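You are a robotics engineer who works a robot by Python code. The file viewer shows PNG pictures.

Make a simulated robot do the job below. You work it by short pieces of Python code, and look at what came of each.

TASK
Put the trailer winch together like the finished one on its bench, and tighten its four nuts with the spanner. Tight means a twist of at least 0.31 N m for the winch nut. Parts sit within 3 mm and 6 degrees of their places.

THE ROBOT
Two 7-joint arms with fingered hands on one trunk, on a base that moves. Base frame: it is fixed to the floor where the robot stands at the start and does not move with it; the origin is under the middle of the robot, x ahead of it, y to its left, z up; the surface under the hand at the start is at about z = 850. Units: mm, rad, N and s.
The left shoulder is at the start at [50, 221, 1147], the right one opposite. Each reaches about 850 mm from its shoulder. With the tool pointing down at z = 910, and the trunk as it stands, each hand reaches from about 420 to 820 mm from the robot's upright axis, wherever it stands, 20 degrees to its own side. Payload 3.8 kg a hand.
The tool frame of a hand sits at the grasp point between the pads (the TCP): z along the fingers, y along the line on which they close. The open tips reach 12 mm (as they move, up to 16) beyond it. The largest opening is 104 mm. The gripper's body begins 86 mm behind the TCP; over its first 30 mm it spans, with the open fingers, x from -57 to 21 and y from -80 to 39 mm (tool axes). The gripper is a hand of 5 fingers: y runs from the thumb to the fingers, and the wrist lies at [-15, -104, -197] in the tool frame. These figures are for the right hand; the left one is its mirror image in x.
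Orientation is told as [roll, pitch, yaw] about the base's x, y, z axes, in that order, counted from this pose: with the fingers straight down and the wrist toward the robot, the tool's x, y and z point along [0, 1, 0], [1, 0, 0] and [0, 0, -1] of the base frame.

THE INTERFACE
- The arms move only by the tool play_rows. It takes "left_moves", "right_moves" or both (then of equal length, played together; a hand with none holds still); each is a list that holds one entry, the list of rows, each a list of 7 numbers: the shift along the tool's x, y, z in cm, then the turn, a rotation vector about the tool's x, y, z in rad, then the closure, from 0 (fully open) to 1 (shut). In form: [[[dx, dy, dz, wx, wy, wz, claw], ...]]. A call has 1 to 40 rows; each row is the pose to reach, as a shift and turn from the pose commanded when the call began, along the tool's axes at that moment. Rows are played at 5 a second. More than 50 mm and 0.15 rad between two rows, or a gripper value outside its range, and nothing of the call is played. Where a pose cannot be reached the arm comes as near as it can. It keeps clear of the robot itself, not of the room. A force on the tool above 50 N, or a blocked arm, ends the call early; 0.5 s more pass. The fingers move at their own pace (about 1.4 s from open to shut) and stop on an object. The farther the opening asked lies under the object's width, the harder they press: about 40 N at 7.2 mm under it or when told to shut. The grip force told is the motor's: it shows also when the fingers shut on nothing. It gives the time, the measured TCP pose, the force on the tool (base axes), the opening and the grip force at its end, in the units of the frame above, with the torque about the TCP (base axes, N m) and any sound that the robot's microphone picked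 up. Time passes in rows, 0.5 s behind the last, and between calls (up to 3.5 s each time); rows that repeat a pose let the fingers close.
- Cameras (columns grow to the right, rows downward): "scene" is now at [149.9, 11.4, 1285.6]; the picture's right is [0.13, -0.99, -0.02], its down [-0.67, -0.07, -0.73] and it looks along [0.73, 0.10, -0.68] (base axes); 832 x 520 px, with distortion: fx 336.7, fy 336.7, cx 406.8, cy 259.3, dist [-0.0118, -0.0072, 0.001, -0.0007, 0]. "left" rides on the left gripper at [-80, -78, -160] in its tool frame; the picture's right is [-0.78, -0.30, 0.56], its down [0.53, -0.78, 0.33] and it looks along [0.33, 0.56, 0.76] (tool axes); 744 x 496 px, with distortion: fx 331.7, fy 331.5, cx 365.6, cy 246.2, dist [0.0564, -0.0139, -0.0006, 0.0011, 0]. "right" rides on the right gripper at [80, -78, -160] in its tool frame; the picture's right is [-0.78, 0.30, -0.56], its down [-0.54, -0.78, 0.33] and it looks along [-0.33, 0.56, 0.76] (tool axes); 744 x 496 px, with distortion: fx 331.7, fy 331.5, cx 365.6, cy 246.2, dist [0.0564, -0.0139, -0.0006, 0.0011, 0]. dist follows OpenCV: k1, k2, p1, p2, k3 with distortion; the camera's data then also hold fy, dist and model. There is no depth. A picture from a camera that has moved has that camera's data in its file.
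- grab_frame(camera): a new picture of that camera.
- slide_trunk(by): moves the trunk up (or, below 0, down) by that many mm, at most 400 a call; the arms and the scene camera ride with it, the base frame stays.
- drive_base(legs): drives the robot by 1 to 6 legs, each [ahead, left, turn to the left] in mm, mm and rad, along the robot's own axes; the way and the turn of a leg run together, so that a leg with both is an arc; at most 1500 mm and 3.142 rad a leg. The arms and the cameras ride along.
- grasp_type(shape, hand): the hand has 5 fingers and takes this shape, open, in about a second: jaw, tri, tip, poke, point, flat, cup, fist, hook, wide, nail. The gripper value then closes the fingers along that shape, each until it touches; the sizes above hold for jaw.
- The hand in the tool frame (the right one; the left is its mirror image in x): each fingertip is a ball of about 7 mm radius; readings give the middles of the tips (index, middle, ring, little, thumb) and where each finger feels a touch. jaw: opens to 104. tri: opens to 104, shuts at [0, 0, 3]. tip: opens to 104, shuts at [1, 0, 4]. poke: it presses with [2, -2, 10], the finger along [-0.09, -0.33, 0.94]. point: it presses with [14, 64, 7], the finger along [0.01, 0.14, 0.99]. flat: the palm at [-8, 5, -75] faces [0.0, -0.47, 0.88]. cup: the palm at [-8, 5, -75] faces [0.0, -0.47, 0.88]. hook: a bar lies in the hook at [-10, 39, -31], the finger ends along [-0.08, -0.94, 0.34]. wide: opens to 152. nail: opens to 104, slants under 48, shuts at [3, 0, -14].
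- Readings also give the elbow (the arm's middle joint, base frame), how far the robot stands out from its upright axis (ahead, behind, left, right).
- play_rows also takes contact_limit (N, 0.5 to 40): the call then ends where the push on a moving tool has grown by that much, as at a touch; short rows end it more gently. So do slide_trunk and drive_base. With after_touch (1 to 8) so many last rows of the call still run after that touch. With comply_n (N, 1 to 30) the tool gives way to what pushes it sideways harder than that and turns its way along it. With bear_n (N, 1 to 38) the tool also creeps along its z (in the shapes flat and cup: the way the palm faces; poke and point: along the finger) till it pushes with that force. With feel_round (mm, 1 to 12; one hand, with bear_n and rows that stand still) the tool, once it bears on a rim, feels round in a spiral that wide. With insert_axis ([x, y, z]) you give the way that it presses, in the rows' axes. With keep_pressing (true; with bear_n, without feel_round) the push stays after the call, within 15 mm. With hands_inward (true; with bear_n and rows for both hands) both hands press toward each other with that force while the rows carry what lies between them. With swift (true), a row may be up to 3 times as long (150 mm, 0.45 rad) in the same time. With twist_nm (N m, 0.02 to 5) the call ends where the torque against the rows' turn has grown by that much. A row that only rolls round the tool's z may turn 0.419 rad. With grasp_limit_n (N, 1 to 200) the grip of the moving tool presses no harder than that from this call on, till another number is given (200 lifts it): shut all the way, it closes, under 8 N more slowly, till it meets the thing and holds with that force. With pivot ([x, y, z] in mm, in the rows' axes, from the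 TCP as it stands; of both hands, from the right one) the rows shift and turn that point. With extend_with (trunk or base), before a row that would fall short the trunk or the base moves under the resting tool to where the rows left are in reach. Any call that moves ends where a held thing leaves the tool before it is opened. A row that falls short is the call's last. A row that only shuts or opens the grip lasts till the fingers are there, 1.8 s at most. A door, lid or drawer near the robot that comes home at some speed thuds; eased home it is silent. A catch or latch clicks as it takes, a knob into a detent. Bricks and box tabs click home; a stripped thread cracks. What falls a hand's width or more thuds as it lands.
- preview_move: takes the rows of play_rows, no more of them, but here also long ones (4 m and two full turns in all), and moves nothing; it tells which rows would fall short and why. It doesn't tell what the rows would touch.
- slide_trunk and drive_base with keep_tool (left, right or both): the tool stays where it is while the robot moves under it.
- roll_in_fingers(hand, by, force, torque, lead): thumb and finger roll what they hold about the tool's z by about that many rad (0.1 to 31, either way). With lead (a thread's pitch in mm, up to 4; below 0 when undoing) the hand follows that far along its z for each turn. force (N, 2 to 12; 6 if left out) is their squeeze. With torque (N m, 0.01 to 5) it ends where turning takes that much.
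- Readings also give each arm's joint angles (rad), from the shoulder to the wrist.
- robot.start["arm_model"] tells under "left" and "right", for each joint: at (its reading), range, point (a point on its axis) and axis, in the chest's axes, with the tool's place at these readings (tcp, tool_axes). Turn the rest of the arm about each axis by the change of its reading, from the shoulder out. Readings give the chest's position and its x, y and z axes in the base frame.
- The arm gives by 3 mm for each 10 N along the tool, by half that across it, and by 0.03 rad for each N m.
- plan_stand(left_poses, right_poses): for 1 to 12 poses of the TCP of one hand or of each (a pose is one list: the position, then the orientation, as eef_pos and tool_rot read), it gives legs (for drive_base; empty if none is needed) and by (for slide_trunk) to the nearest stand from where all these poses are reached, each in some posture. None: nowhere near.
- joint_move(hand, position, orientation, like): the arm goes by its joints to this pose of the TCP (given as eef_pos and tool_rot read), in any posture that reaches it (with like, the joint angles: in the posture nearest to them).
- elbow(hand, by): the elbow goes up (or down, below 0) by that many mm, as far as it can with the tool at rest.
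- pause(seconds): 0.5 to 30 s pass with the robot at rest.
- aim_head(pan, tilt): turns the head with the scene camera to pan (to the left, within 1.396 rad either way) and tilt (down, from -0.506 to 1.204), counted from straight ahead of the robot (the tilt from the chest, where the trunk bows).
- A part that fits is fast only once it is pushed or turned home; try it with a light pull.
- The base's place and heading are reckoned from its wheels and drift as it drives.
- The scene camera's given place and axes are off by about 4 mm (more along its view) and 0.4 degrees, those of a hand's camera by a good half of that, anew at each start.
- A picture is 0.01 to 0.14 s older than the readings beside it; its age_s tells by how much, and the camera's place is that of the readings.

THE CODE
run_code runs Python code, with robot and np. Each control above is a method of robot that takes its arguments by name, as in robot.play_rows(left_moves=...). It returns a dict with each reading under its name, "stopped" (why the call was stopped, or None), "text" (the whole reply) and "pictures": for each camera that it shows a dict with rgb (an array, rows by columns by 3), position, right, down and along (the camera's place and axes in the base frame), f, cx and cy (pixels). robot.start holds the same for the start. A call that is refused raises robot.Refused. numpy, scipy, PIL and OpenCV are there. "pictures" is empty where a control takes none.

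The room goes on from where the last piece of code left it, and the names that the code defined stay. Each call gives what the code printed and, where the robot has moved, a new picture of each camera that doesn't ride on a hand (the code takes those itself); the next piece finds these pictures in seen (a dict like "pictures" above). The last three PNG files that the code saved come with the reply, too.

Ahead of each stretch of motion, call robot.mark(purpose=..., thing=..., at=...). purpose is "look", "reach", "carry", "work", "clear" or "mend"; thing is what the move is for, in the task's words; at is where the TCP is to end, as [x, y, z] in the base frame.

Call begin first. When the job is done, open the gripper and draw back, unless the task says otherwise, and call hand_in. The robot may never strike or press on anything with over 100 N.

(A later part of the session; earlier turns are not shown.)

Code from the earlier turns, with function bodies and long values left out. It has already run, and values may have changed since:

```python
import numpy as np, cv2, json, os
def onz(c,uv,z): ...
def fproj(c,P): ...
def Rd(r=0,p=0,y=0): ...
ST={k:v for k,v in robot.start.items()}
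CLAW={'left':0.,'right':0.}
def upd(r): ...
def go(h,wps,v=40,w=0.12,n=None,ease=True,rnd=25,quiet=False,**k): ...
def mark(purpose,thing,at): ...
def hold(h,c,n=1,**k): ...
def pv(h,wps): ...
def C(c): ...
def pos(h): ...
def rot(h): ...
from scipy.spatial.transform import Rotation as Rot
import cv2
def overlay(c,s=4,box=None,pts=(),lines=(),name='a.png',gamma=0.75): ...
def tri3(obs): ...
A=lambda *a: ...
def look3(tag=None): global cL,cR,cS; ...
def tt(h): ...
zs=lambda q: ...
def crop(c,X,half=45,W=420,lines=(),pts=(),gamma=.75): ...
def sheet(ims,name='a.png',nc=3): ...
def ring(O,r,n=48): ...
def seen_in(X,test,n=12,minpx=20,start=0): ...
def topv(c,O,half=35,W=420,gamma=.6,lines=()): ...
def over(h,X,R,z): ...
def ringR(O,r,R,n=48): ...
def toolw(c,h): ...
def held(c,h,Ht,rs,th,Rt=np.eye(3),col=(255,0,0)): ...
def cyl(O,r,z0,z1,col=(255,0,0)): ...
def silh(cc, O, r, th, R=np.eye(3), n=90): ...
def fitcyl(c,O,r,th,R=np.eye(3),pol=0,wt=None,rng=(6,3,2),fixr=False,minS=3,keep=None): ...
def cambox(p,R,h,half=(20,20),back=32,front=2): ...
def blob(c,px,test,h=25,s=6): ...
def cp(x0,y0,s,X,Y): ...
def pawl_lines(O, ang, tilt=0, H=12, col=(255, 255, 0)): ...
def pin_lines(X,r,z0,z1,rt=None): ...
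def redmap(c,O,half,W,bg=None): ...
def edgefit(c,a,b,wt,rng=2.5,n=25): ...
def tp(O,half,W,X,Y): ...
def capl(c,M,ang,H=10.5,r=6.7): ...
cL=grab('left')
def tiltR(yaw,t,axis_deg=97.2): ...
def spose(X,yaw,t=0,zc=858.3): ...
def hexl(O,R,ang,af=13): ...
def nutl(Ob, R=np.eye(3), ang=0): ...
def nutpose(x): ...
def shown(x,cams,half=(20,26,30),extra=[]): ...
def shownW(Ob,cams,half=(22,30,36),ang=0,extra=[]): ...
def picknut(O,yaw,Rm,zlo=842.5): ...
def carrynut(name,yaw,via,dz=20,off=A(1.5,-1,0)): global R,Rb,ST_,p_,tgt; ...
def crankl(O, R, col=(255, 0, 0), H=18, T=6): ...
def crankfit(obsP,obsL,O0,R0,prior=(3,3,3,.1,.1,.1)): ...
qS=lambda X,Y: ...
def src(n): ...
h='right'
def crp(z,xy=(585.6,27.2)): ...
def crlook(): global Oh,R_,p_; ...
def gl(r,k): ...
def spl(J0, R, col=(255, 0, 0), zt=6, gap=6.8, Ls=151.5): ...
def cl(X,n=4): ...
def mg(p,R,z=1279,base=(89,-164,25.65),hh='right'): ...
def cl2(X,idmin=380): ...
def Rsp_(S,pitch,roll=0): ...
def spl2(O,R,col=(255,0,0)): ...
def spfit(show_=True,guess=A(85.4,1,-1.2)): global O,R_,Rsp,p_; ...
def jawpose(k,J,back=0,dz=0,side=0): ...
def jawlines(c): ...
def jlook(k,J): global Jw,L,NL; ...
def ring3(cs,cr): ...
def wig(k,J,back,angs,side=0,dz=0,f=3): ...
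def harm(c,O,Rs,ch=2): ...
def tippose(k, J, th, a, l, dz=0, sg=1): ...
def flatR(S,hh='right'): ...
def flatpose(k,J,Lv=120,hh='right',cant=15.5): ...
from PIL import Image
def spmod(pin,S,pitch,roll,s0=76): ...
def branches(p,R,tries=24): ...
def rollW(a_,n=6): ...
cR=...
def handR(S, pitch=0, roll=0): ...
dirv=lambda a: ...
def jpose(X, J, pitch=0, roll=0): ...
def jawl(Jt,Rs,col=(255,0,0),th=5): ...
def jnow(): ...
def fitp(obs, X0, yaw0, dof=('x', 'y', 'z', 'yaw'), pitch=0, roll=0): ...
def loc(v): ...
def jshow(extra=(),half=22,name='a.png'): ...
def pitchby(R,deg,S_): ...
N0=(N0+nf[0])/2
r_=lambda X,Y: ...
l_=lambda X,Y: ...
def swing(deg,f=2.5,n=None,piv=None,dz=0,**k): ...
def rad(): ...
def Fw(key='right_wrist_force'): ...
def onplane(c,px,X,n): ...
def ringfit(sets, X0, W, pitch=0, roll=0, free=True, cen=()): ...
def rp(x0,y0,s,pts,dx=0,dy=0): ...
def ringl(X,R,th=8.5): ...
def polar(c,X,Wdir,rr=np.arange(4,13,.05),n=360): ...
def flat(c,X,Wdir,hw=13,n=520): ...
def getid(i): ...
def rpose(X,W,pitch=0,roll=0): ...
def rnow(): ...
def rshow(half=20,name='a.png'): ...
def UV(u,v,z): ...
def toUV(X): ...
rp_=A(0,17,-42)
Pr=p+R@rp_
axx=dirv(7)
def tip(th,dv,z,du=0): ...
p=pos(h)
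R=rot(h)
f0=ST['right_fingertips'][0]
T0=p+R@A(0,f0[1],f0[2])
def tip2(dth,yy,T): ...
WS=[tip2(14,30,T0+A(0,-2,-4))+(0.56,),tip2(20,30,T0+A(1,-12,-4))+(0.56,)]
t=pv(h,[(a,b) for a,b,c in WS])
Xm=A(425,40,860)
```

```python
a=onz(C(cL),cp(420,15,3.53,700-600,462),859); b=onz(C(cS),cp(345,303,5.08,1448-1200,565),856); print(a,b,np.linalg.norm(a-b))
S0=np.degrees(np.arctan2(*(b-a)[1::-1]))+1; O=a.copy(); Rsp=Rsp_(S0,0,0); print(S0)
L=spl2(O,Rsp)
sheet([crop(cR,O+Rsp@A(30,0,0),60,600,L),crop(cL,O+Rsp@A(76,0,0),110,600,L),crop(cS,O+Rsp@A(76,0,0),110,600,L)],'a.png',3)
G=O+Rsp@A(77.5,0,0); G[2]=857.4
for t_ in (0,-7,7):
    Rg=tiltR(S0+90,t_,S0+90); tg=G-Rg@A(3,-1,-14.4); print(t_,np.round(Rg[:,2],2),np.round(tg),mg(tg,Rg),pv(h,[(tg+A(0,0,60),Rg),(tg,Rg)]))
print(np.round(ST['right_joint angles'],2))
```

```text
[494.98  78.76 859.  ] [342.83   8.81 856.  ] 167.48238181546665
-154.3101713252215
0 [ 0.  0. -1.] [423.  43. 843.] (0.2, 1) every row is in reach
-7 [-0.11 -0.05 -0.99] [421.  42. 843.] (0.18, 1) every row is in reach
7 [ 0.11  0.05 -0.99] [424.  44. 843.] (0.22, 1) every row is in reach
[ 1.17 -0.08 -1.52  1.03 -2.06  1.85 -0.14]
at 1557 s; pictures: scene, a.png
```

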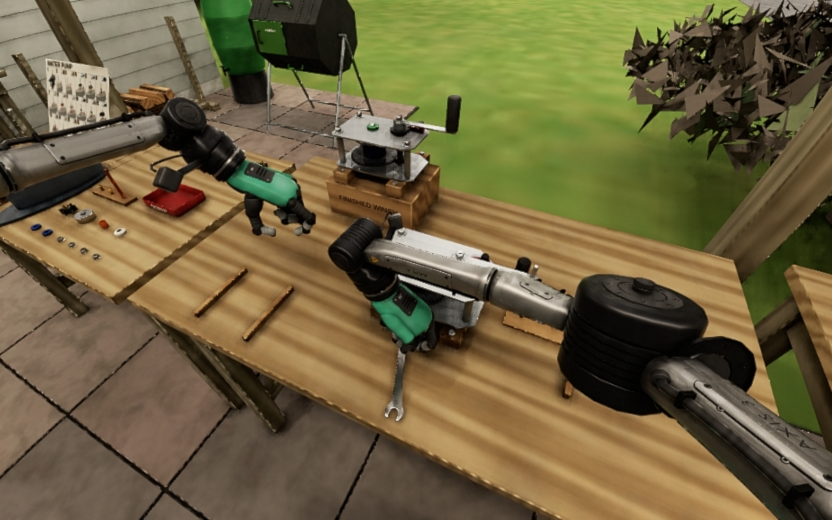

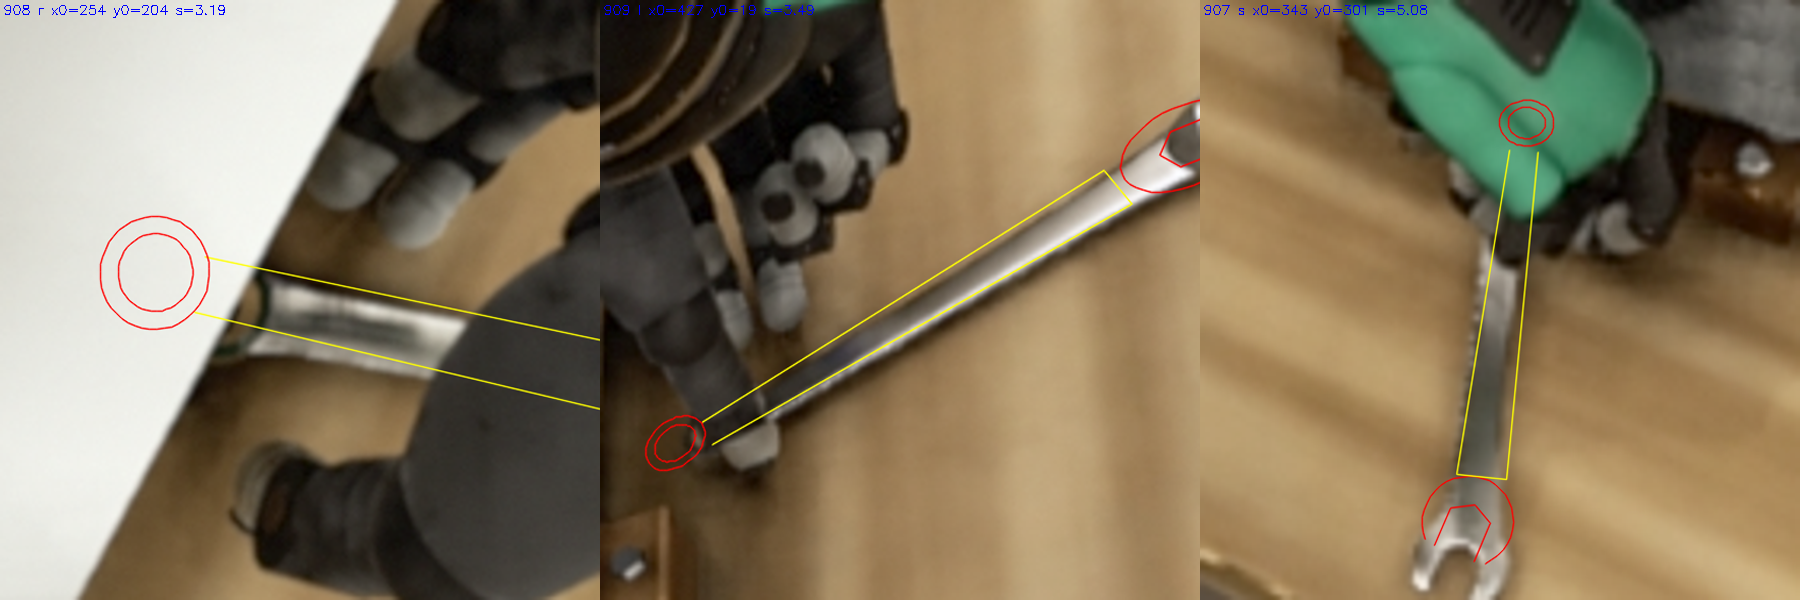

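```python
O=A(479.3,77.5,859); S0=207.8; Rsp=Rsp_(S0,0,0)
G=O+Rsp@A(77.5,0,0); G[2]=857.4
Rg=Rd(0,0,S0+90); tg=G-Rg@A(3,-1,-14.4); print(tg)
mark('reach','spanner',tg)
p=pos(h)
r=go(h,[(p+A(-10,-6,22),rot(h),0.56),(tg+A(0,0,50),Rg,0.3)],v=16,w=0.09,rnd=10)
upd(robot.grasp_type(shape='nail',hand='right')); CLAW[h]=0
r=go(h,[(tg+A(0,0,34),Rg,0.5),(tg+A(0,0,17),Rg,0.74)],v=7,n=6)
look3(); L=spl2(O,Rsp); print(pos(h),ST['right_fingertips'],np.round(ST['right_joint angles'],2))
sheet([crop(cR,O+Rsp@A(45,0,0),70,600,L),crop(cL,O+Rsp@A(76,0,0),110,600,L),crop(cS,O+Rsp@A(76,0,0),110,600,L)],'a.png',3)
```

```text
[408.56  39.07 843.  ]
right t 1558.7 pos [425.2, 48.1, 893.3] rot [ -0.2   0.1 -61.5] F [-0.7, -0.6, -0.1] T [0.01, 0.01, 0.01] w 72.2 g 0.1 stopped None
   | right joints allow a turn about the tool's z of: [3.84, -3.142]
right t 1561.3 pos [423.6, 48.4, 859.9] rot [  0.3  -0.3 -61.1] F [-0.2, 0.3, 1.3] T [0.0, -0.06, 0.0] w 30.7 g 1.9 stopped None
   | right joints allow a turn about the tool's z of: [3.84, -3.142]
[408.48  39.94 859.9 ] [[1.8, 20.5, -14.0], [-8.7, -4.4, -47.3], [-24.8, -7.3, -54.5], [-36.3, -7.9, -61.7], [2.3, -23.4, -14.4]] [ 1.18 -0.14 -1.76  1.18 -2.06  1.94 -0.21]
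at 1561 s; pictures: scene, a.png
```

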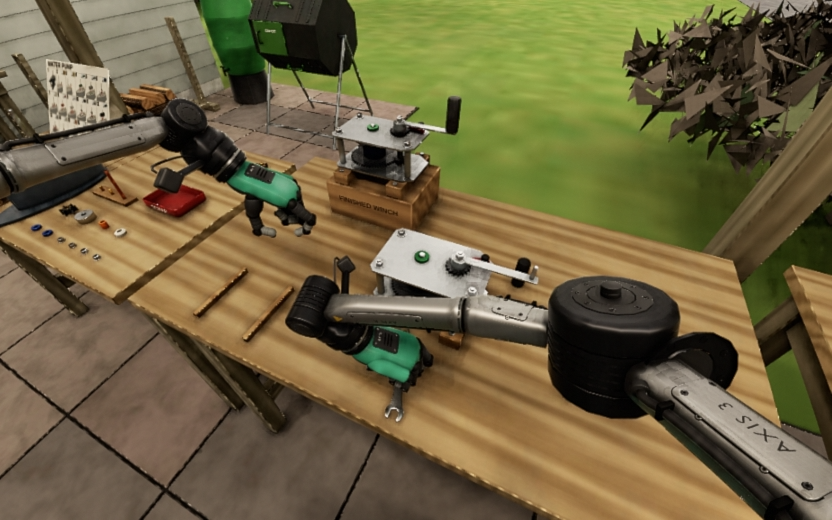

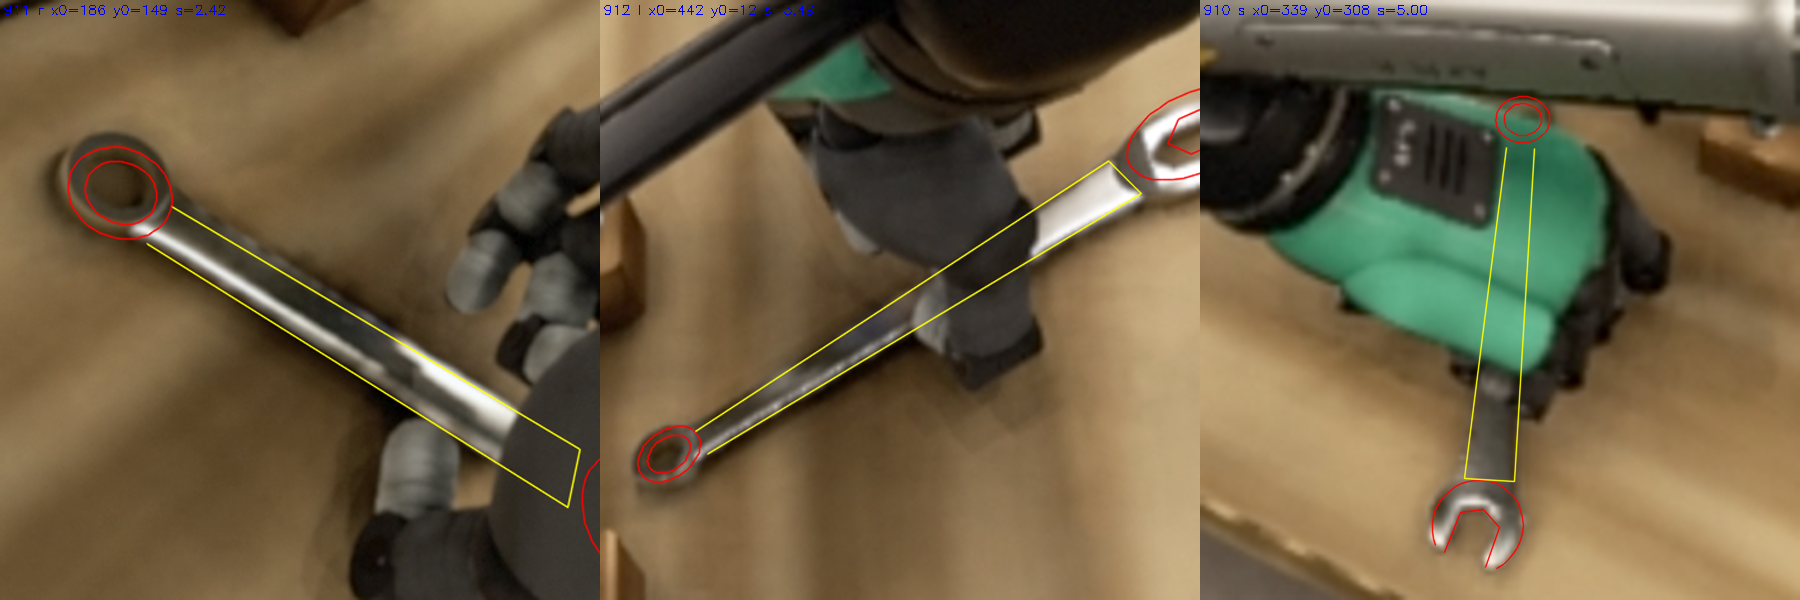

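```python
tg2=tg+Rg@A(0.5,1.3,0)
r=go(h,[(tg2+A(0,0,2.5),Rg,0.74)],v=8,contact_limit=4)
r=hold(h,0.74,3,bear_n=3)
r=hold(h,1,5,bear_n=3,grasp_limit_n=5)
print(tt(h),ST['right_fingertips'])
p=pos(h); R=rot(h)
if ST['right_gripper_width']>5:
    r=go(h,[(p+A(-3,-1,30),R,1)],v=7)
print(tt(h),ST['right_fingertips'])
look3()
O1=O+(pos(h)-p); L=spl2(O1,Rsp)
ims=[crop(cR,O1+Rsp@A(45,0,0),70,600,L),crop(cL,O1+Rsp@A(76,0,0),110,600,L),crop(cS,O1+Rsp@A(76,0,0),110,600,L),crop(cR,O1,20,600),crop(cL,O1,20,600),crop(cS,O1+Rsp@A(150,0,0),25,600)]
sheet(ims,'a.png',3)
```

```text
right t 1562.5 pos [424.5, 47.4, 847.5] rot [ -0.2   0.3 -61.7] F [-0.3, -0.1, 0.8] T [0.0, -0.04, 0.01] w 26.5 g 0.0 stopped None
   | right joints allow a turn about the tool's z of: [3.84, -3.142]
right t 1563.3 pos [424.4, 47.4, 843.6] rot [ -0.1   0.2 -61.7] F [-0.9, 0.3, 0.9] T [-0.03, -0.04, 0.03] w 26.8 g 0.0 stopped None
   | left_mean force: [-0.01, -0.04, 0.17]
   | right_mean force: [-0.02, 0.3, 0.44]
   | right_touch: [[5.7, 16.8, -5.6], -, -, -, -]
   | right joints allow a turn about the tool's z of: [3.84, -3.142]
right t 1566.0 pos [423.9, 47.3, 844.2] rot [ -0.1   0.3 -61.7] F [0.0, -0.3, 3.5] T [0.02, -0.01, 0.02] w 8.5 g 5.3 stopped None
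   | left_mean force: [0.17, -0.06, 0.2]
   | right_mean force: [-0.21, -0.12, 3.02]
   | right_touch: [[3.0, 5.5, -10.4], -, -, -, [3.1, -8.1, -11.3]]
   | right joints allow a turn about the tool's z of: [3.84, -3.142]
[3.0, 5.5, -10.4] None [3.1, -8.1, -11.3] [[3.7, 9.9, -13.7], [-8.7, -2.9, -56.8], [-24.7, -5.6, -63.6], [-37.3, -6.4, -69.4], [3.0, -13.5, -15.8]]
right t 1567.5 pos [420.5, 46.1, 873.2] rot [ -0.1   0.3 -61.7] F [0.5, 0.5, -0.1] T [-0.04, 0.01, -0.02] w 7.5 g 4.8 stopped None
   | right_touch: [[1.6, 5.4, -9.8], -, -, -, [3.2, -7.8, -9.0]]
   | right joints allow a turn about the tool's z of: [3.84, -3.142]
[1.6, 5.4, -9.8] None [3.2, -7.8, -9.0] [[3.7, 9.9, -13.7], [-8.7, -2.9, -56.8], [-24.7, -5.6, -63.6], [-37.3, -6.4, -69.4], [3.2, -13.2, -15.0]]
at 1568 s; pictures: scene, a.png
```

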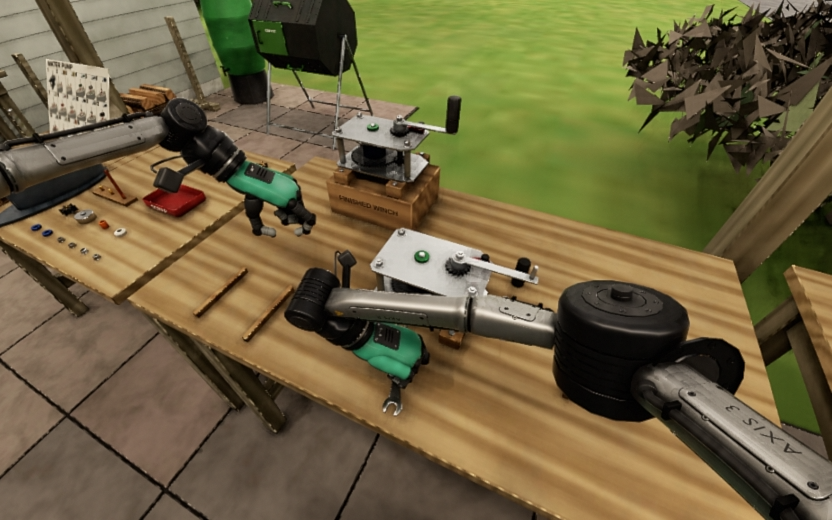

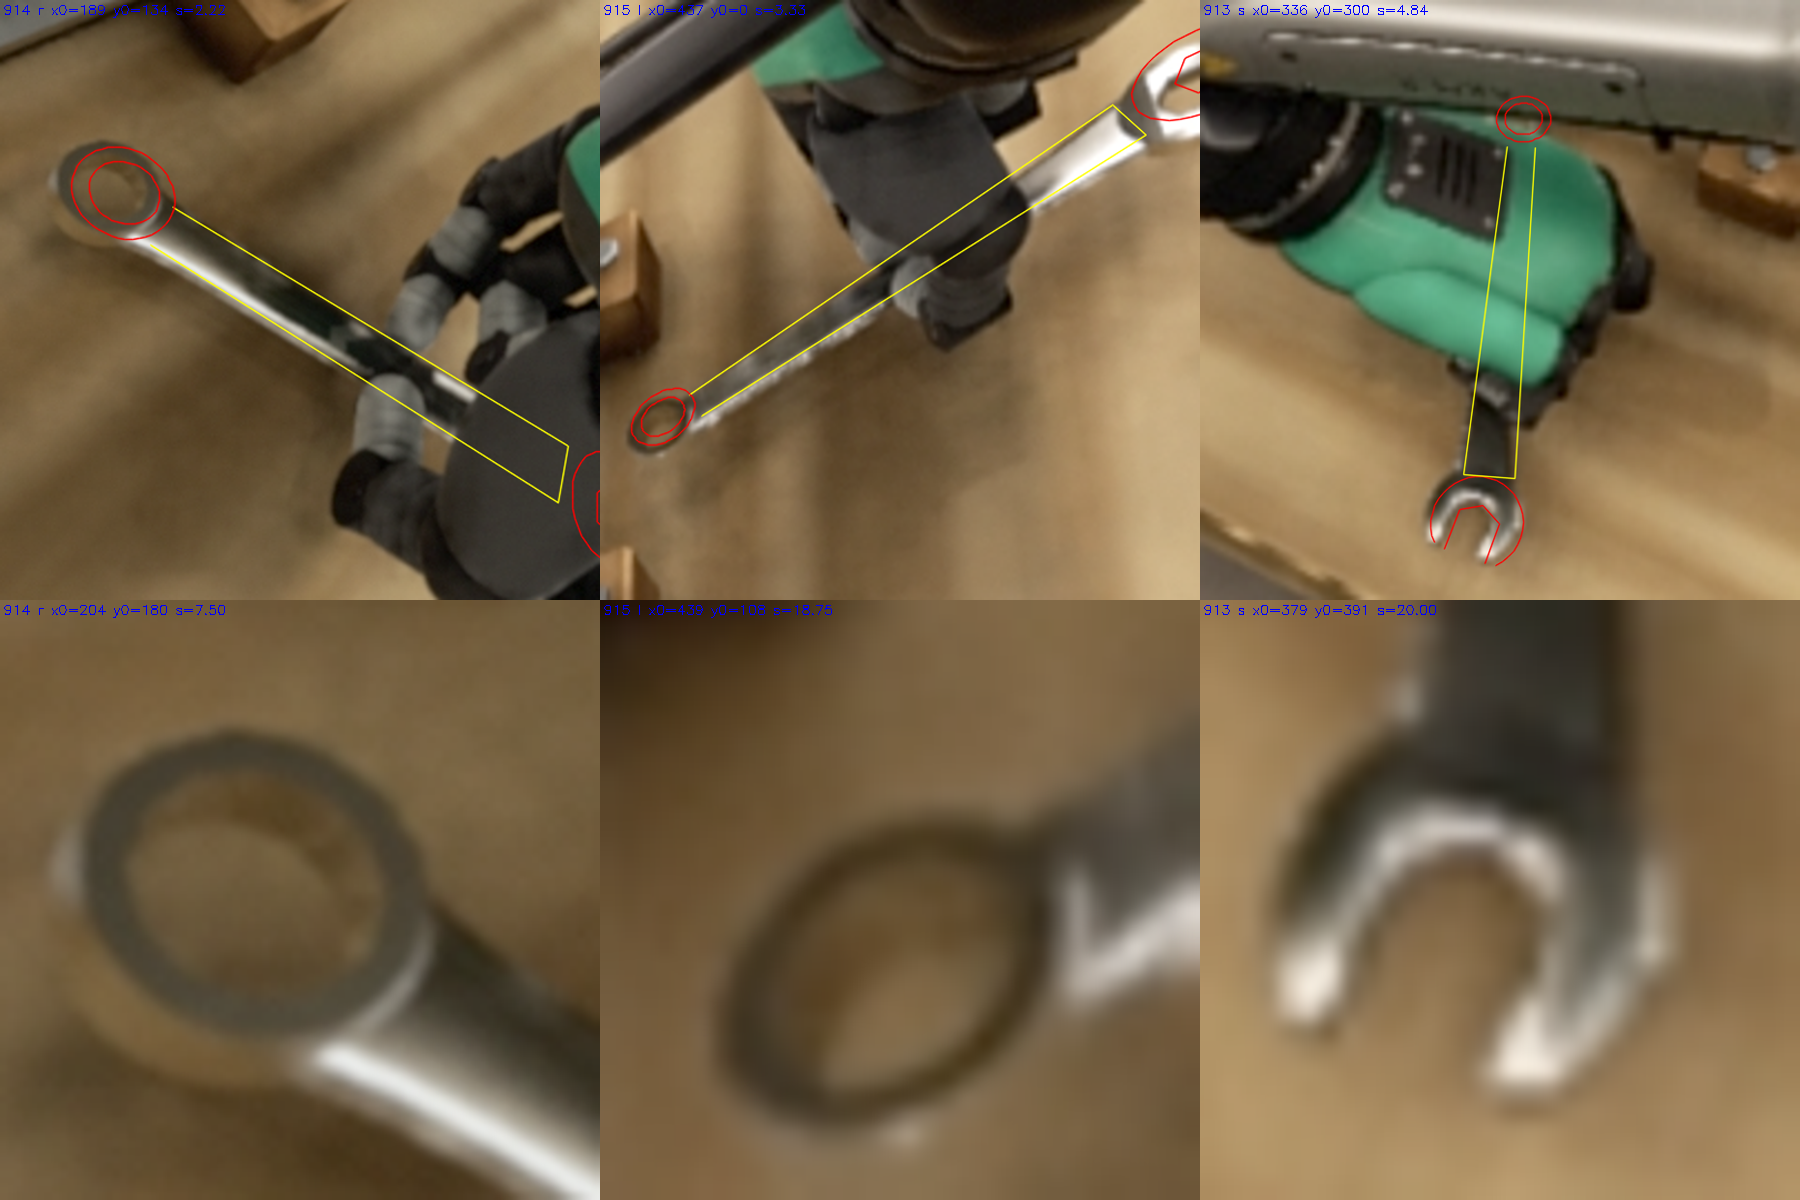

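```python
outer=rp(204,180,7.5,[(83,860),(100,795),(150,752),(230,730),(310,748),(385,810),(424,890),(420,960),(370,1015),(280,1040),(190,1015),(115,945)],0,600)
inner=rp(204,180,7.5,[(127,862),(150,805),(230,770),(300,785),(360,835),(384,900),(365,960),(285,998),(205,978),(148,925)],0,600)
oL=rp(429,108,18.75,[(715,1040),(760,915),(850,835),(940,808),(1020,832),(1052,920),(1020,1030),(930,1100),(830,1125),(750,1100)],600,600)
Xc=tri3([(C(cR),cp(204,180,7.5,255,285)),(C(cL),cp(429,108,18.75,285,366))]); print(Xc)
Wh=np.degrees(np.arctan2(rot(h)[1,0],rot(h)[0,0])); print(Wh)
rf=ringfit([(C(cR),outer,10.3),(C(cR),inner,7.3),(C(cL),oL,10.3)],Xc[0],Wh,0,0); print(rf,rot(h).T@(rf[0]-pos(h)))
L=ringl(rf[0],Rsp_(Wh,rf[1],rf[2]),9.7)
sheet([crop(cR,rf[0],20,600,L),crop(cL,rf[0],20,600,L)],'a.png',2)
```

```text
(array([476.72,  89.29, 906.24]), [3.6, 3.6])
27.476083858852405
(array([475.89,  83.48, 899.23]), np.float64(2.7), np.float64(11.1), 2.58) [ 83.66  -8.22 -26.16]
at 1568 s; pictures: a.png
```

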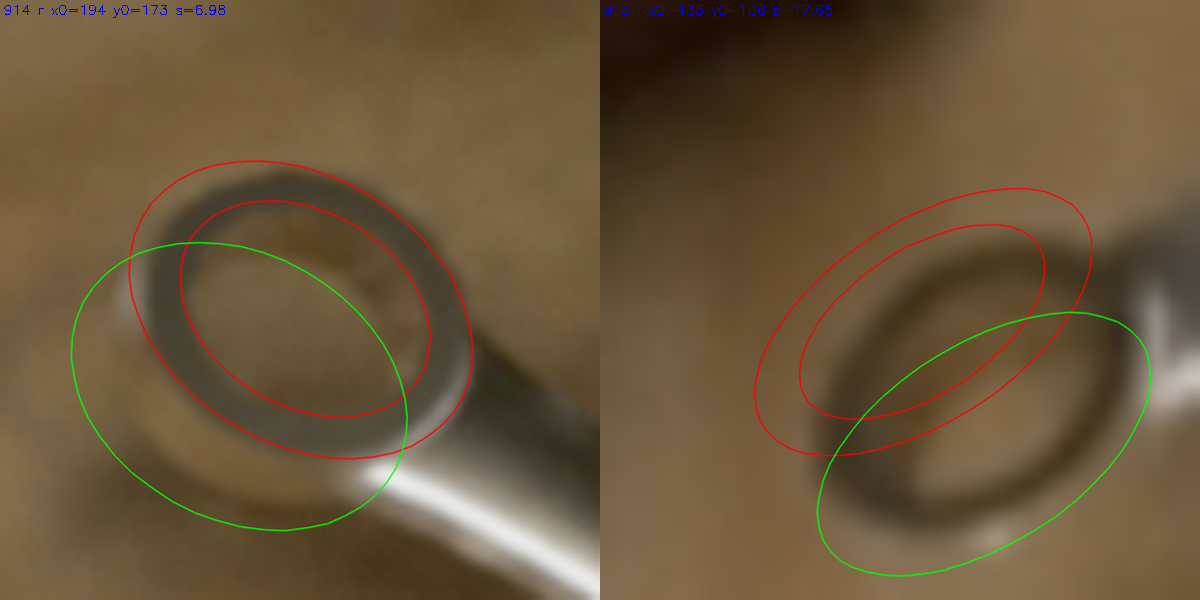

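```python
CRP=[]; SHEET={}
def crop(c,X,half=45,W=420,lines=(),pts=(),gamma=.75):
    cc=C(c); px=fproj(cc,A(*X))[0]; d=np.linalg.norm(cc['position']-A(*X)); hh=max(8,int(half*c['f']/d))
    H_,W_=c['rgb'].shape[:2]
    x0,y0=int(np.clip(px[0]-hh,0,W_-2*hh)),int(np.clip(px[1]-hh,0,H_-2*hh)); s=max(2,int(round(W/(2*hh))))
    im=overlay(cc,s,box=(x0,y0,x0+2*hh,y0+2*hh),pts=pts,lines=lines,name=None,gamma=gamma)
    k=W/im.shape[0]; im=cv2.resize(im,(W,W),interpolation=cv2.INTER_CUBIC)
    cv2.putText(im,'%s %s'%(c.get('id'),c['cam'][0]),(3,14),cv2.FONT_HERSHEY_SIMPLEX,.45,(0,0,255),1)
    CRP.append((im,cc,x0,y0,s*k))
    return im
def sheet(ims,name='a.png',nc=3):
    ims=list(ims); info=[next(((cc,x0,y0,s) for im_,cc,x0,y0,s in CRP if im_ is im),None) for im in ims]
    SHEET.update(info=info,nc=nc,W=ims[0].shape[0]); CRP.clear()
    while len(ims)%nc: ims.append(np.zeros_like(ims[0]))
    Image.fromarray(np.vstack([np.hstack(ims[i:i+nc]) for i in range(0,len(ims),nc)])).save(name)
def sp(X,Y):
    W_=SHEET['W']; i=int(Y//W_)*SHEET['nc']+int(X//W_); cc,x0,y0,s=SHEET['info'][i]
    return cc,cp(x0,y0,s,X%W_,Y%W_)
def sps(pts): o=[sp(*q) for q in pts]; return o[0][0],[q for c,q in o]
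sheet([crop(cR,O1+Rsp@A(45,0,0),70,600),crop(cL,O1+Rsp@A(76,0,0),110,600),crop(cS,O1+Rsp@A(76,0,0),110,600),crop(cR,O1,20,600),crop(cL,O1,20,600),crop(cS,O1+Rsp@A(150,0,0),25,600)],'b.png',3)
print([i[1:] for i in SHEET['info']])
so=sps([(83,860),(100,795),(150,752),(230,730),(310,748),(385,810),(424,890),(420,960),(370,1015),(280,1040),(190,1015),(115,945)])
si=sps([(127,862),(150,805),(230,770),(300,785),(360,835),(384,900),(365,960),(285,998),(205,978),(148,925)])
sl=sps([(715,1040),(760,915),(850,835),(940,808),(1020,832),(1052,920),(1020,1030),(930,1100),(830,1125),(750,1100)])
Xc=tri3([sp(255,885),sp(885,966)]); print(Xc)
rf=ringfit([(*so,10.3),(*si,7.5),(*sl,10.3)],O1,Wh,0,0); print(rf,rot(h).T@(rf[0]-pos(h)))
rf1=ringfit([(*so,10.3),(*si,7.6)],O1,Wh,0,0); print(rf1,rot(h).T@(rf1[0]-pos(h)))
L=ringl(rf[0],Rsp_(Wh,rf[1],rf[2]),9.7)
sheet([crop(cR,rf[0],20,600,L),crop(cL,rf[0],20,600,L)],'a.png',2)
```

```text
[(189, 134, 2.2222222222222223), (437, 0, 3.3333333333333335), (336, 300, 4.838709677419355), (204, 180, 7.5), (439, 108, 18.75), (379, 391, 20.0)]
(array([478.63,  77.38, 885.75]), [0.3, 0.3])
(array([479.  ,  76.78, 885.04]), np.float64(2.0), np.float64(0.2), 0.33) [ 83.36  -0.76 -12.  ]
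(array([478.77,  77.23, 886.02]), np.float64(2.7), np.float64(2.3), 0.23) [ 83.36  -1.27 -12.98]
at 1568 s; pictures: b.png, a.png
```

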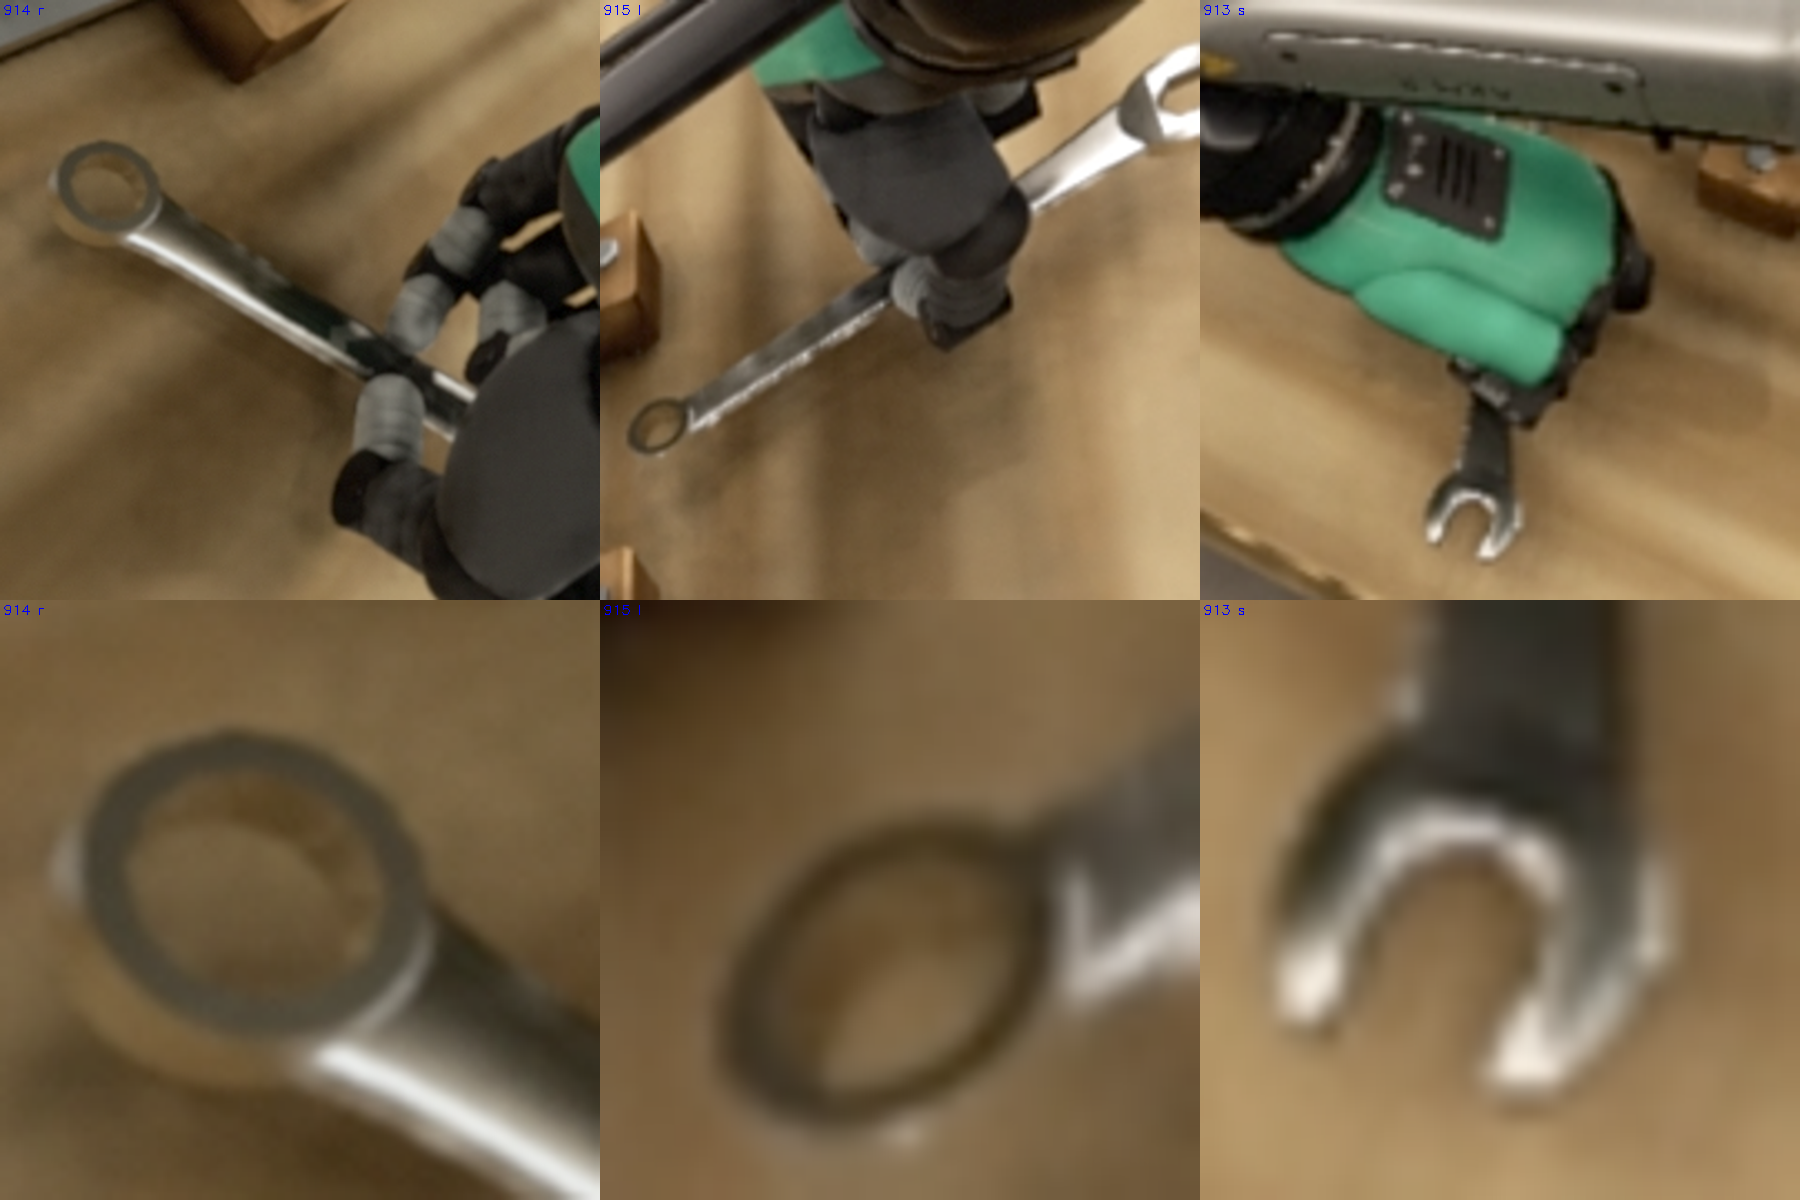

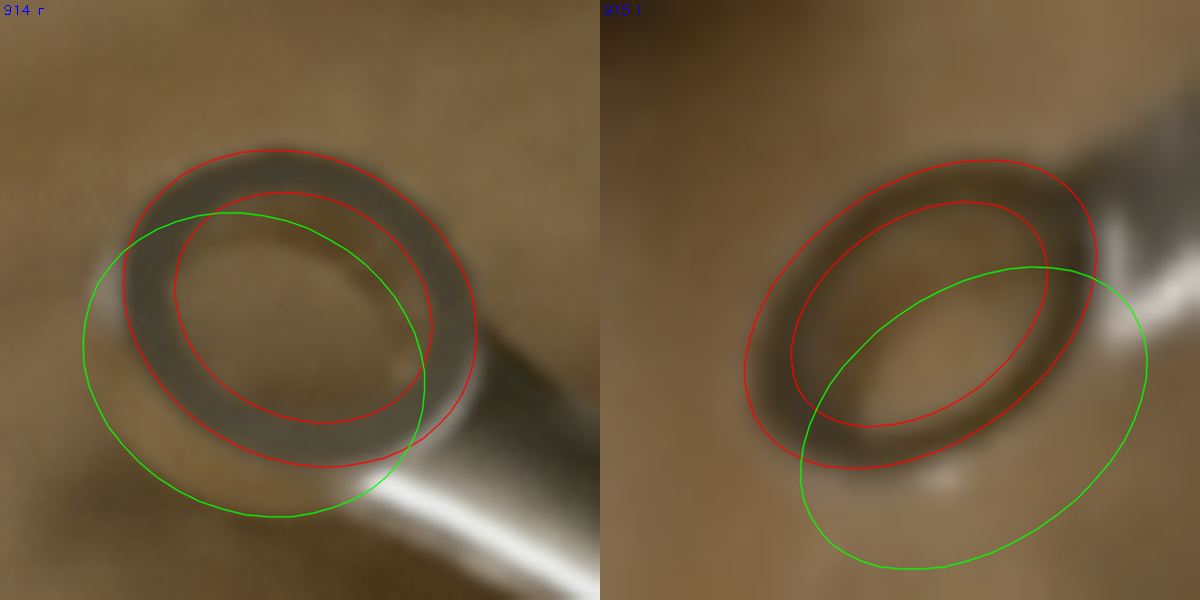

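```python
RT3=A(83.4,-0.9,-12.3); RS3=rot(h).T@Rsp_(Wh-0.5,1,1)
Wn=81.4; Jn=51.4
def rad(): 
    d=N0-(pos(h)+rot(h)@A(3.4,-1.6,-9)); return round(float(np.hypot(*d[:2])),1),round(float(np.degrees(np.arctan2(d[1],d[0]))),1),round(float(d[2]),1)
p1,R1=rpose(N0+A(0,0,16.5),Wn)
p=pos(h)
wps=[(A(p[0]+2,p[1]+2,945),Rd(0,0,-52),1),(A(435,55,990),Rd(0,0,-35),1),(p1+A(-8,-3,12),R1,1),(p1,R1,1)]
for a,b,c in wps: print(np.round(a),'ring',np.round(a+b@RT3),'cam',np.round(a+b@A(80,-78,-160)))
t=pv(h,[(a,b) for a,b,c in wps]); print(t)
mark('carry','spanner',p1-A(0,0,14))
if t.startswith('every'):
    r=go(h,wps,v=18,w=0.08,rnd=10)
    rshow(); print(np.round(ST['right_joint angles'],2))
```

```text
[407.  40. 945.] ring [473.  92. 957.] cam [ 422.  150. 1105.]
[435.  55. 990.] ring [ 482.  124. 1002.] cam [ 417.  165. 1150.]
[503.  70. 989.] ring [ 514.  153. 1000.] cam [ 436.  164. 1146.]
[511.  73. 977.] ring [522. 156. 988.] cam [ 444.  167. 1134.]
every row is in reach
right t 1571.3 pos [527.1, 83.2, 976.0] rot [-1.3 -0.6 -7.2] F [-0.1, 0.1, -1.5] T [0.05, 0.03, -0.02] w 5.8 g 4.8 stopped None
   | right_touch: [[3.9, 3.5, -12.5], -, -, -, [3.1, -9.2, -7.2]]
   | right joints allow a turn about the tool's z of: [1.222, -1.571]
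[3.9, 3.5, -12.5] None [3.1, -9.2, -7.2] [4.8, 8.6, -13.9] [-8.7, -2.9, -56.8] [3.2, -13.2, -15.0]
model ring [ 0.32 -0.86 15.2 ] F [ 0.1  0.1 -1.5] rad (79.7, 82.1, -13.7)
[ 1.61  0.1  -1.87  1.52 -2.12  1.6  -1.06]
at 1571 s; pictures: scene, a.png
```

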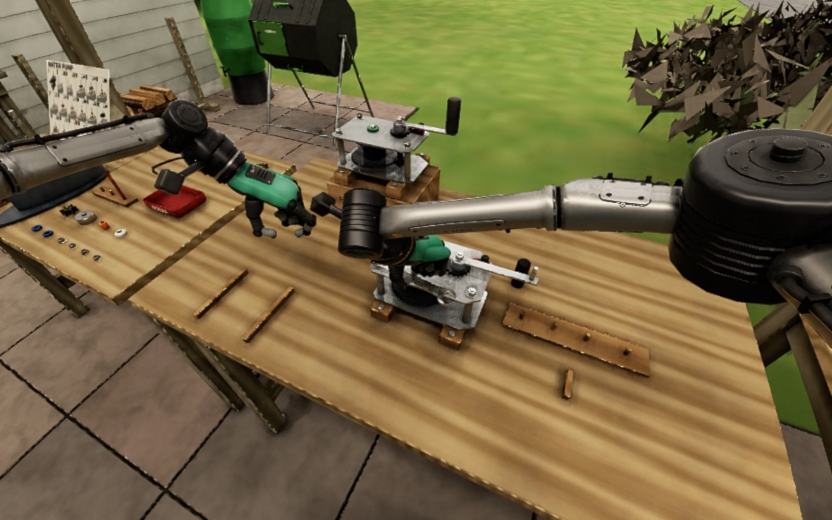

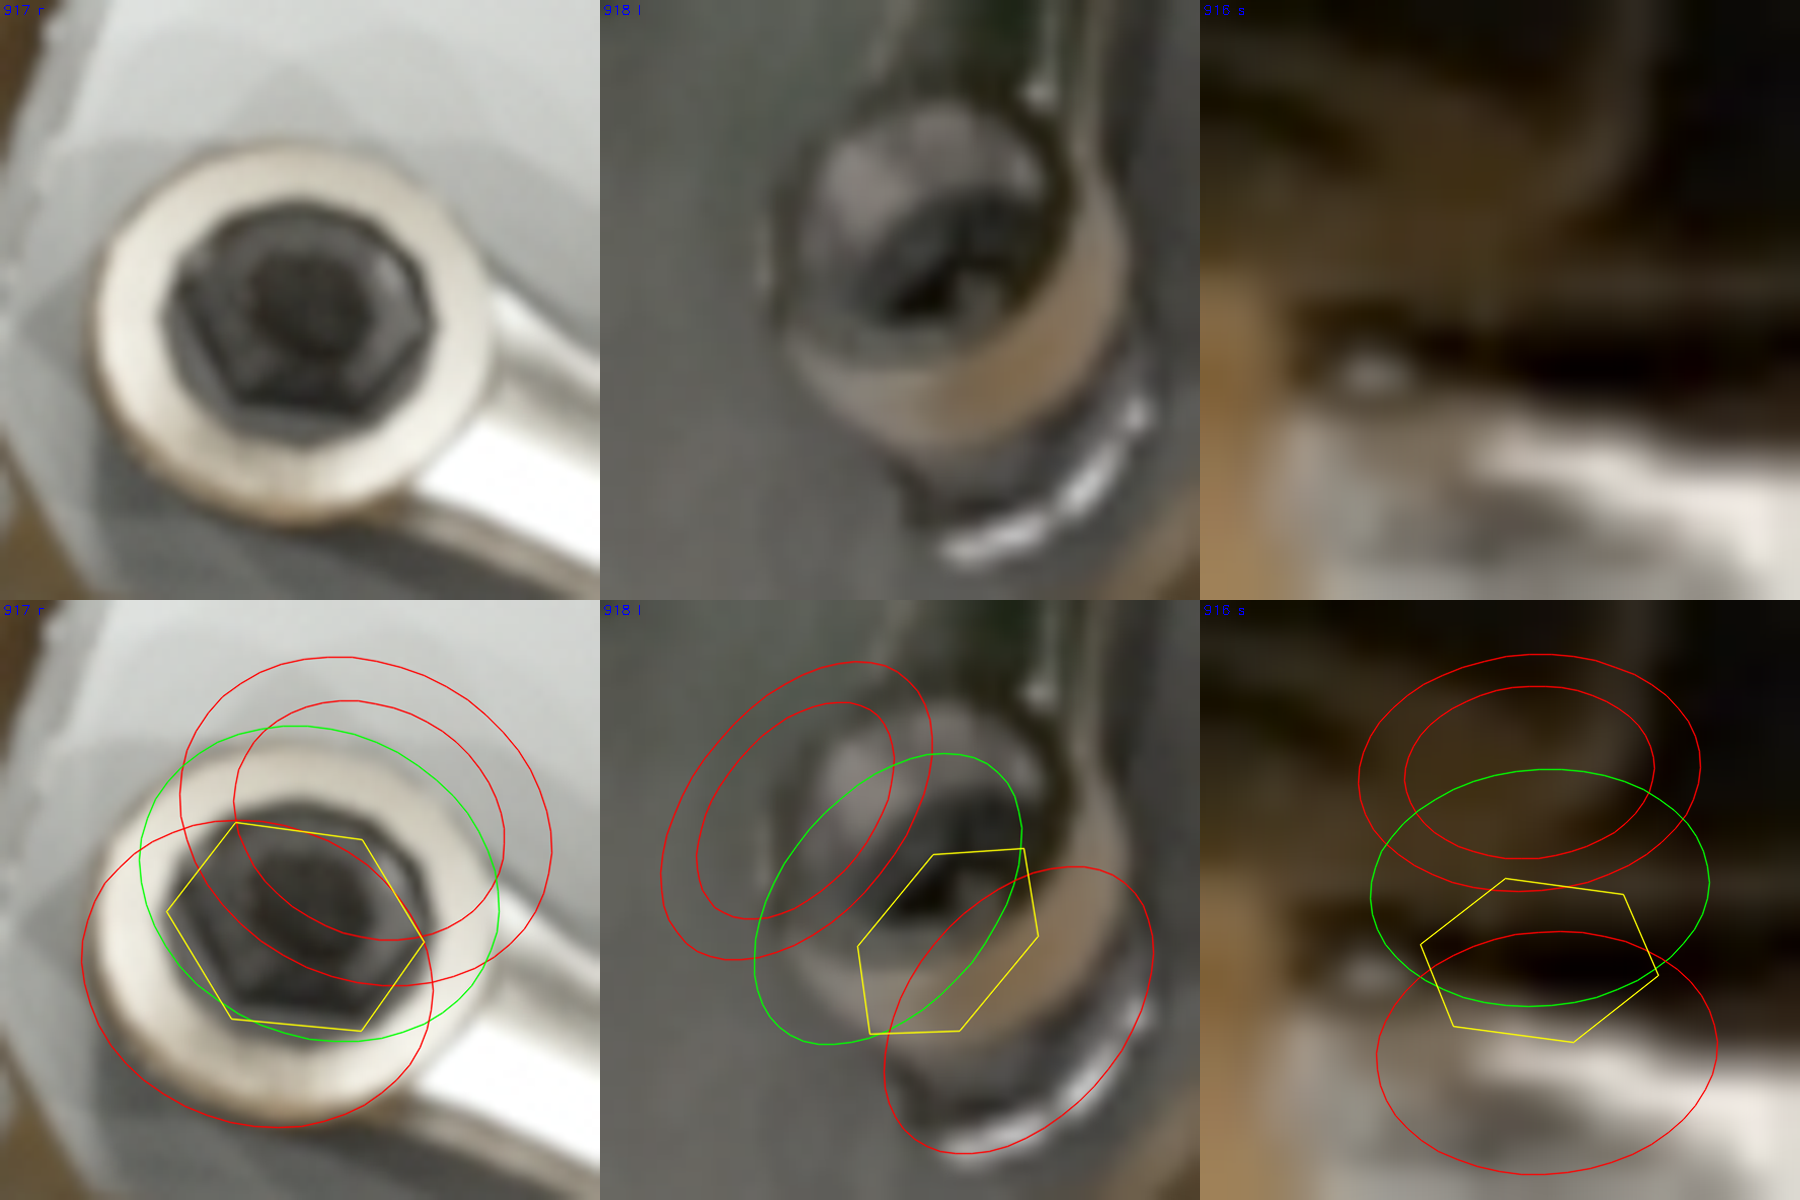

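```python
so=sps([(97,320),(112,240),(170,175),(250,145),(330,146),(420,185),(475,255),(493,330),(470,420),(400,488),(300,513),(210,490),(135,425)])
si=sps([(162,318),(182,258),(230,216),(300,198),(372,218),(415,262),(437,322),(420,385),(372,425),(305,447),(235,428),(183,382)])
sl=sps([(775,320),(778,225),(830,135),(920,90),(1010,100),(1068,165),(1062,255),(1000,330),(900,372),(820,365)])
Wh=np.degrees(np.arctan2(rot(h)[1,0],rot(h)[0,0]))
Xc=tri3([sp(297,325),sp(922,232)]); print(Xc)
rf=ringfit([(*so,10.3),(*si,7.45),(*sl,10.3)],Xc[0],Wh,0,-25); print(rf,rot(h).T@(rf[0]-pos(h)))
L=ringl(rf[0],Rsp_(Wh,rf[1],rf[2]),9.7)
sheet([crop(cR,rf[0],20,600,L),crop(cL,rf[0],20,600,L),crop(cR,pos(h)+rot(h)@A(30,0,-9),65,600),crop(cL,pos(h)+rot(h)@A(0,0,-9),90,600)],'a.png',2)
```

```text
(array([516.33, 156.92, 982.51]), [0.4, 0.4])
(array([516.75, 156.88, 982.87]), np.float64(3.9), np.float64(-16.4), 0.68) [83.22 -7.29 -8.87]
at 1571 s; pictures: a.png
```

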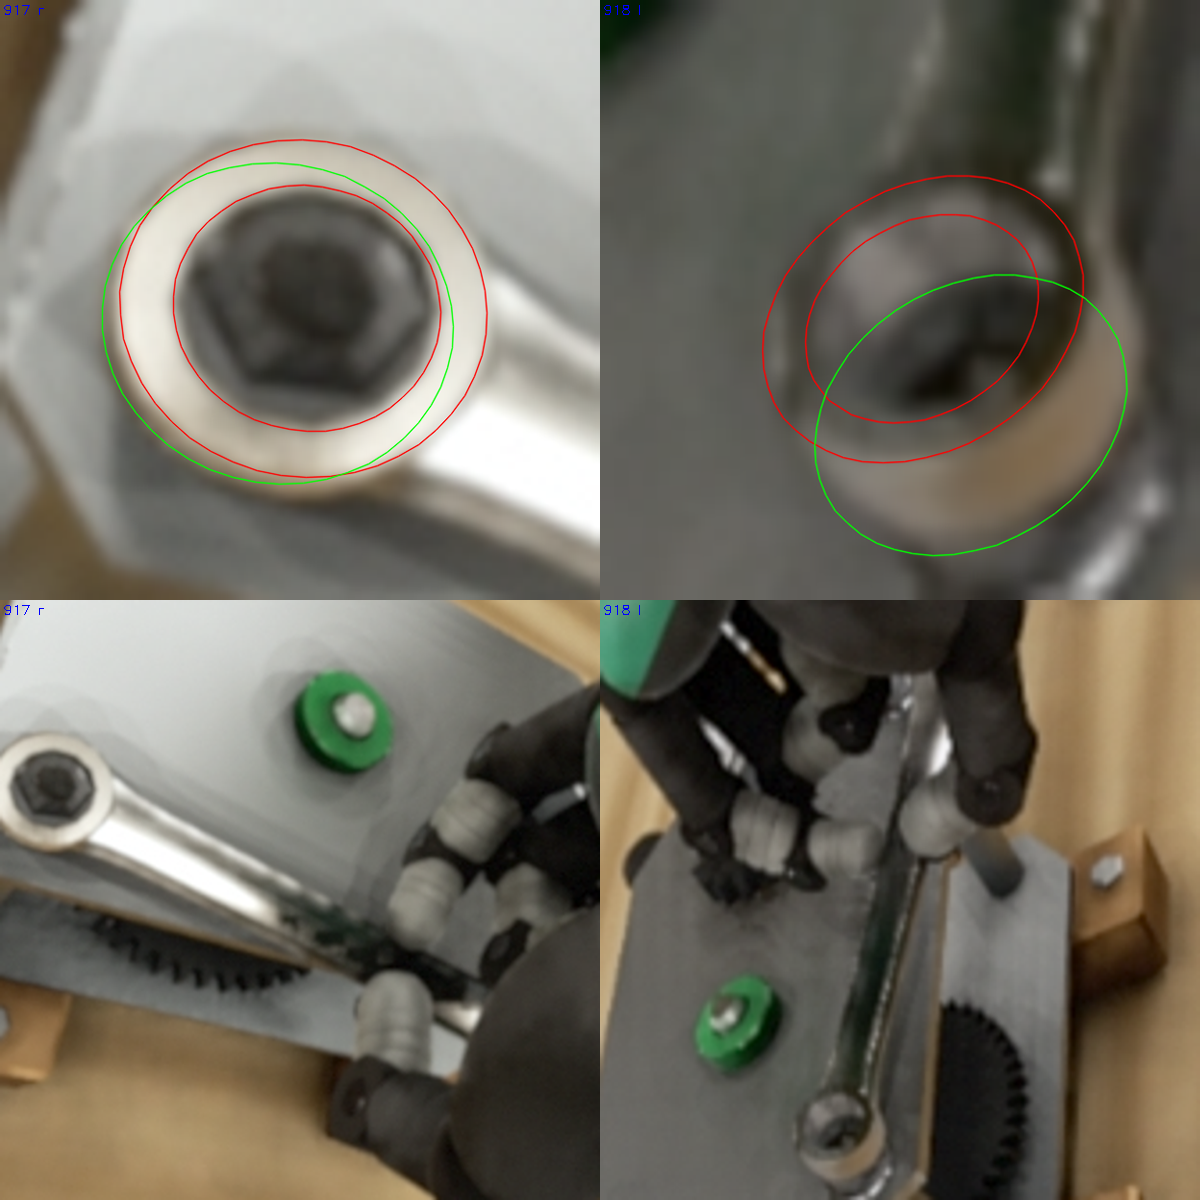

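```python
RT3=rot(h).T@(rf[0]-pos(h)); RS3=rot(h).T@Rsp_(Wh+3,0,-20)
Wn=21.4
p=pos(h); R=rot(h)
wps=[(p+A(0,0,8),R,1)]+[rpose(N0+A(0,0,21),W_,0,r_)+(1,) for W_,r_ in ((62,-15),(40,-6))]+[rpose(N0+A(0,0,19),Wn)+(1,)]
for a,b,c in wps: print(np.round(a),'ring',np.round(a+b@RT3),'knuckle',np.round(a+b@A(3,45,-20)),'cam',np.round(a+b@A(80,-78,-160)))
t=pv(h,[(a,b) for a,b,c in wps]+[rpose(N0+A(0,0,3),-15)]); print(t)
mark('carry','spanner',wps[-1][0]-A(0,0,16))
if t.startswith('every'):
    r=go(h,wps,v=12,w=0.06,rnd=6)
    rshow(); print(np.round(ST['right_joint angles'],2))
```

```text
[512.  73. 984.] ring [517. 157. 991.] knuckle [ 557.   70. 1004.] cam [ 445.  167. 1141.]
[485.  81. 985.] ring [522. 156. 992.] knuckle [ 527.   60. 1001.] cam [ 472.  187. 1148.]
[459. 101. 985.] ring [522. 156. 992.] knuckle [491.  65. 994.] cam [ 504.  184. 1156.]
[444. 125. 983.] ring [522. 156. 990.] knuckle [463.  80. 987.] cam [ 520.  173. 1156.]
right hand would fall short: row 5 (row 5: joint 2 at its end (1 is at the shoulder); short by 11.0 mm and 0.105 rad; the last pose is in reach with the trunk moved by -50.0 mm; with extend_with the robot looks for a place from which the rows are in reach)
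at 1571 s; pictures: scene
```

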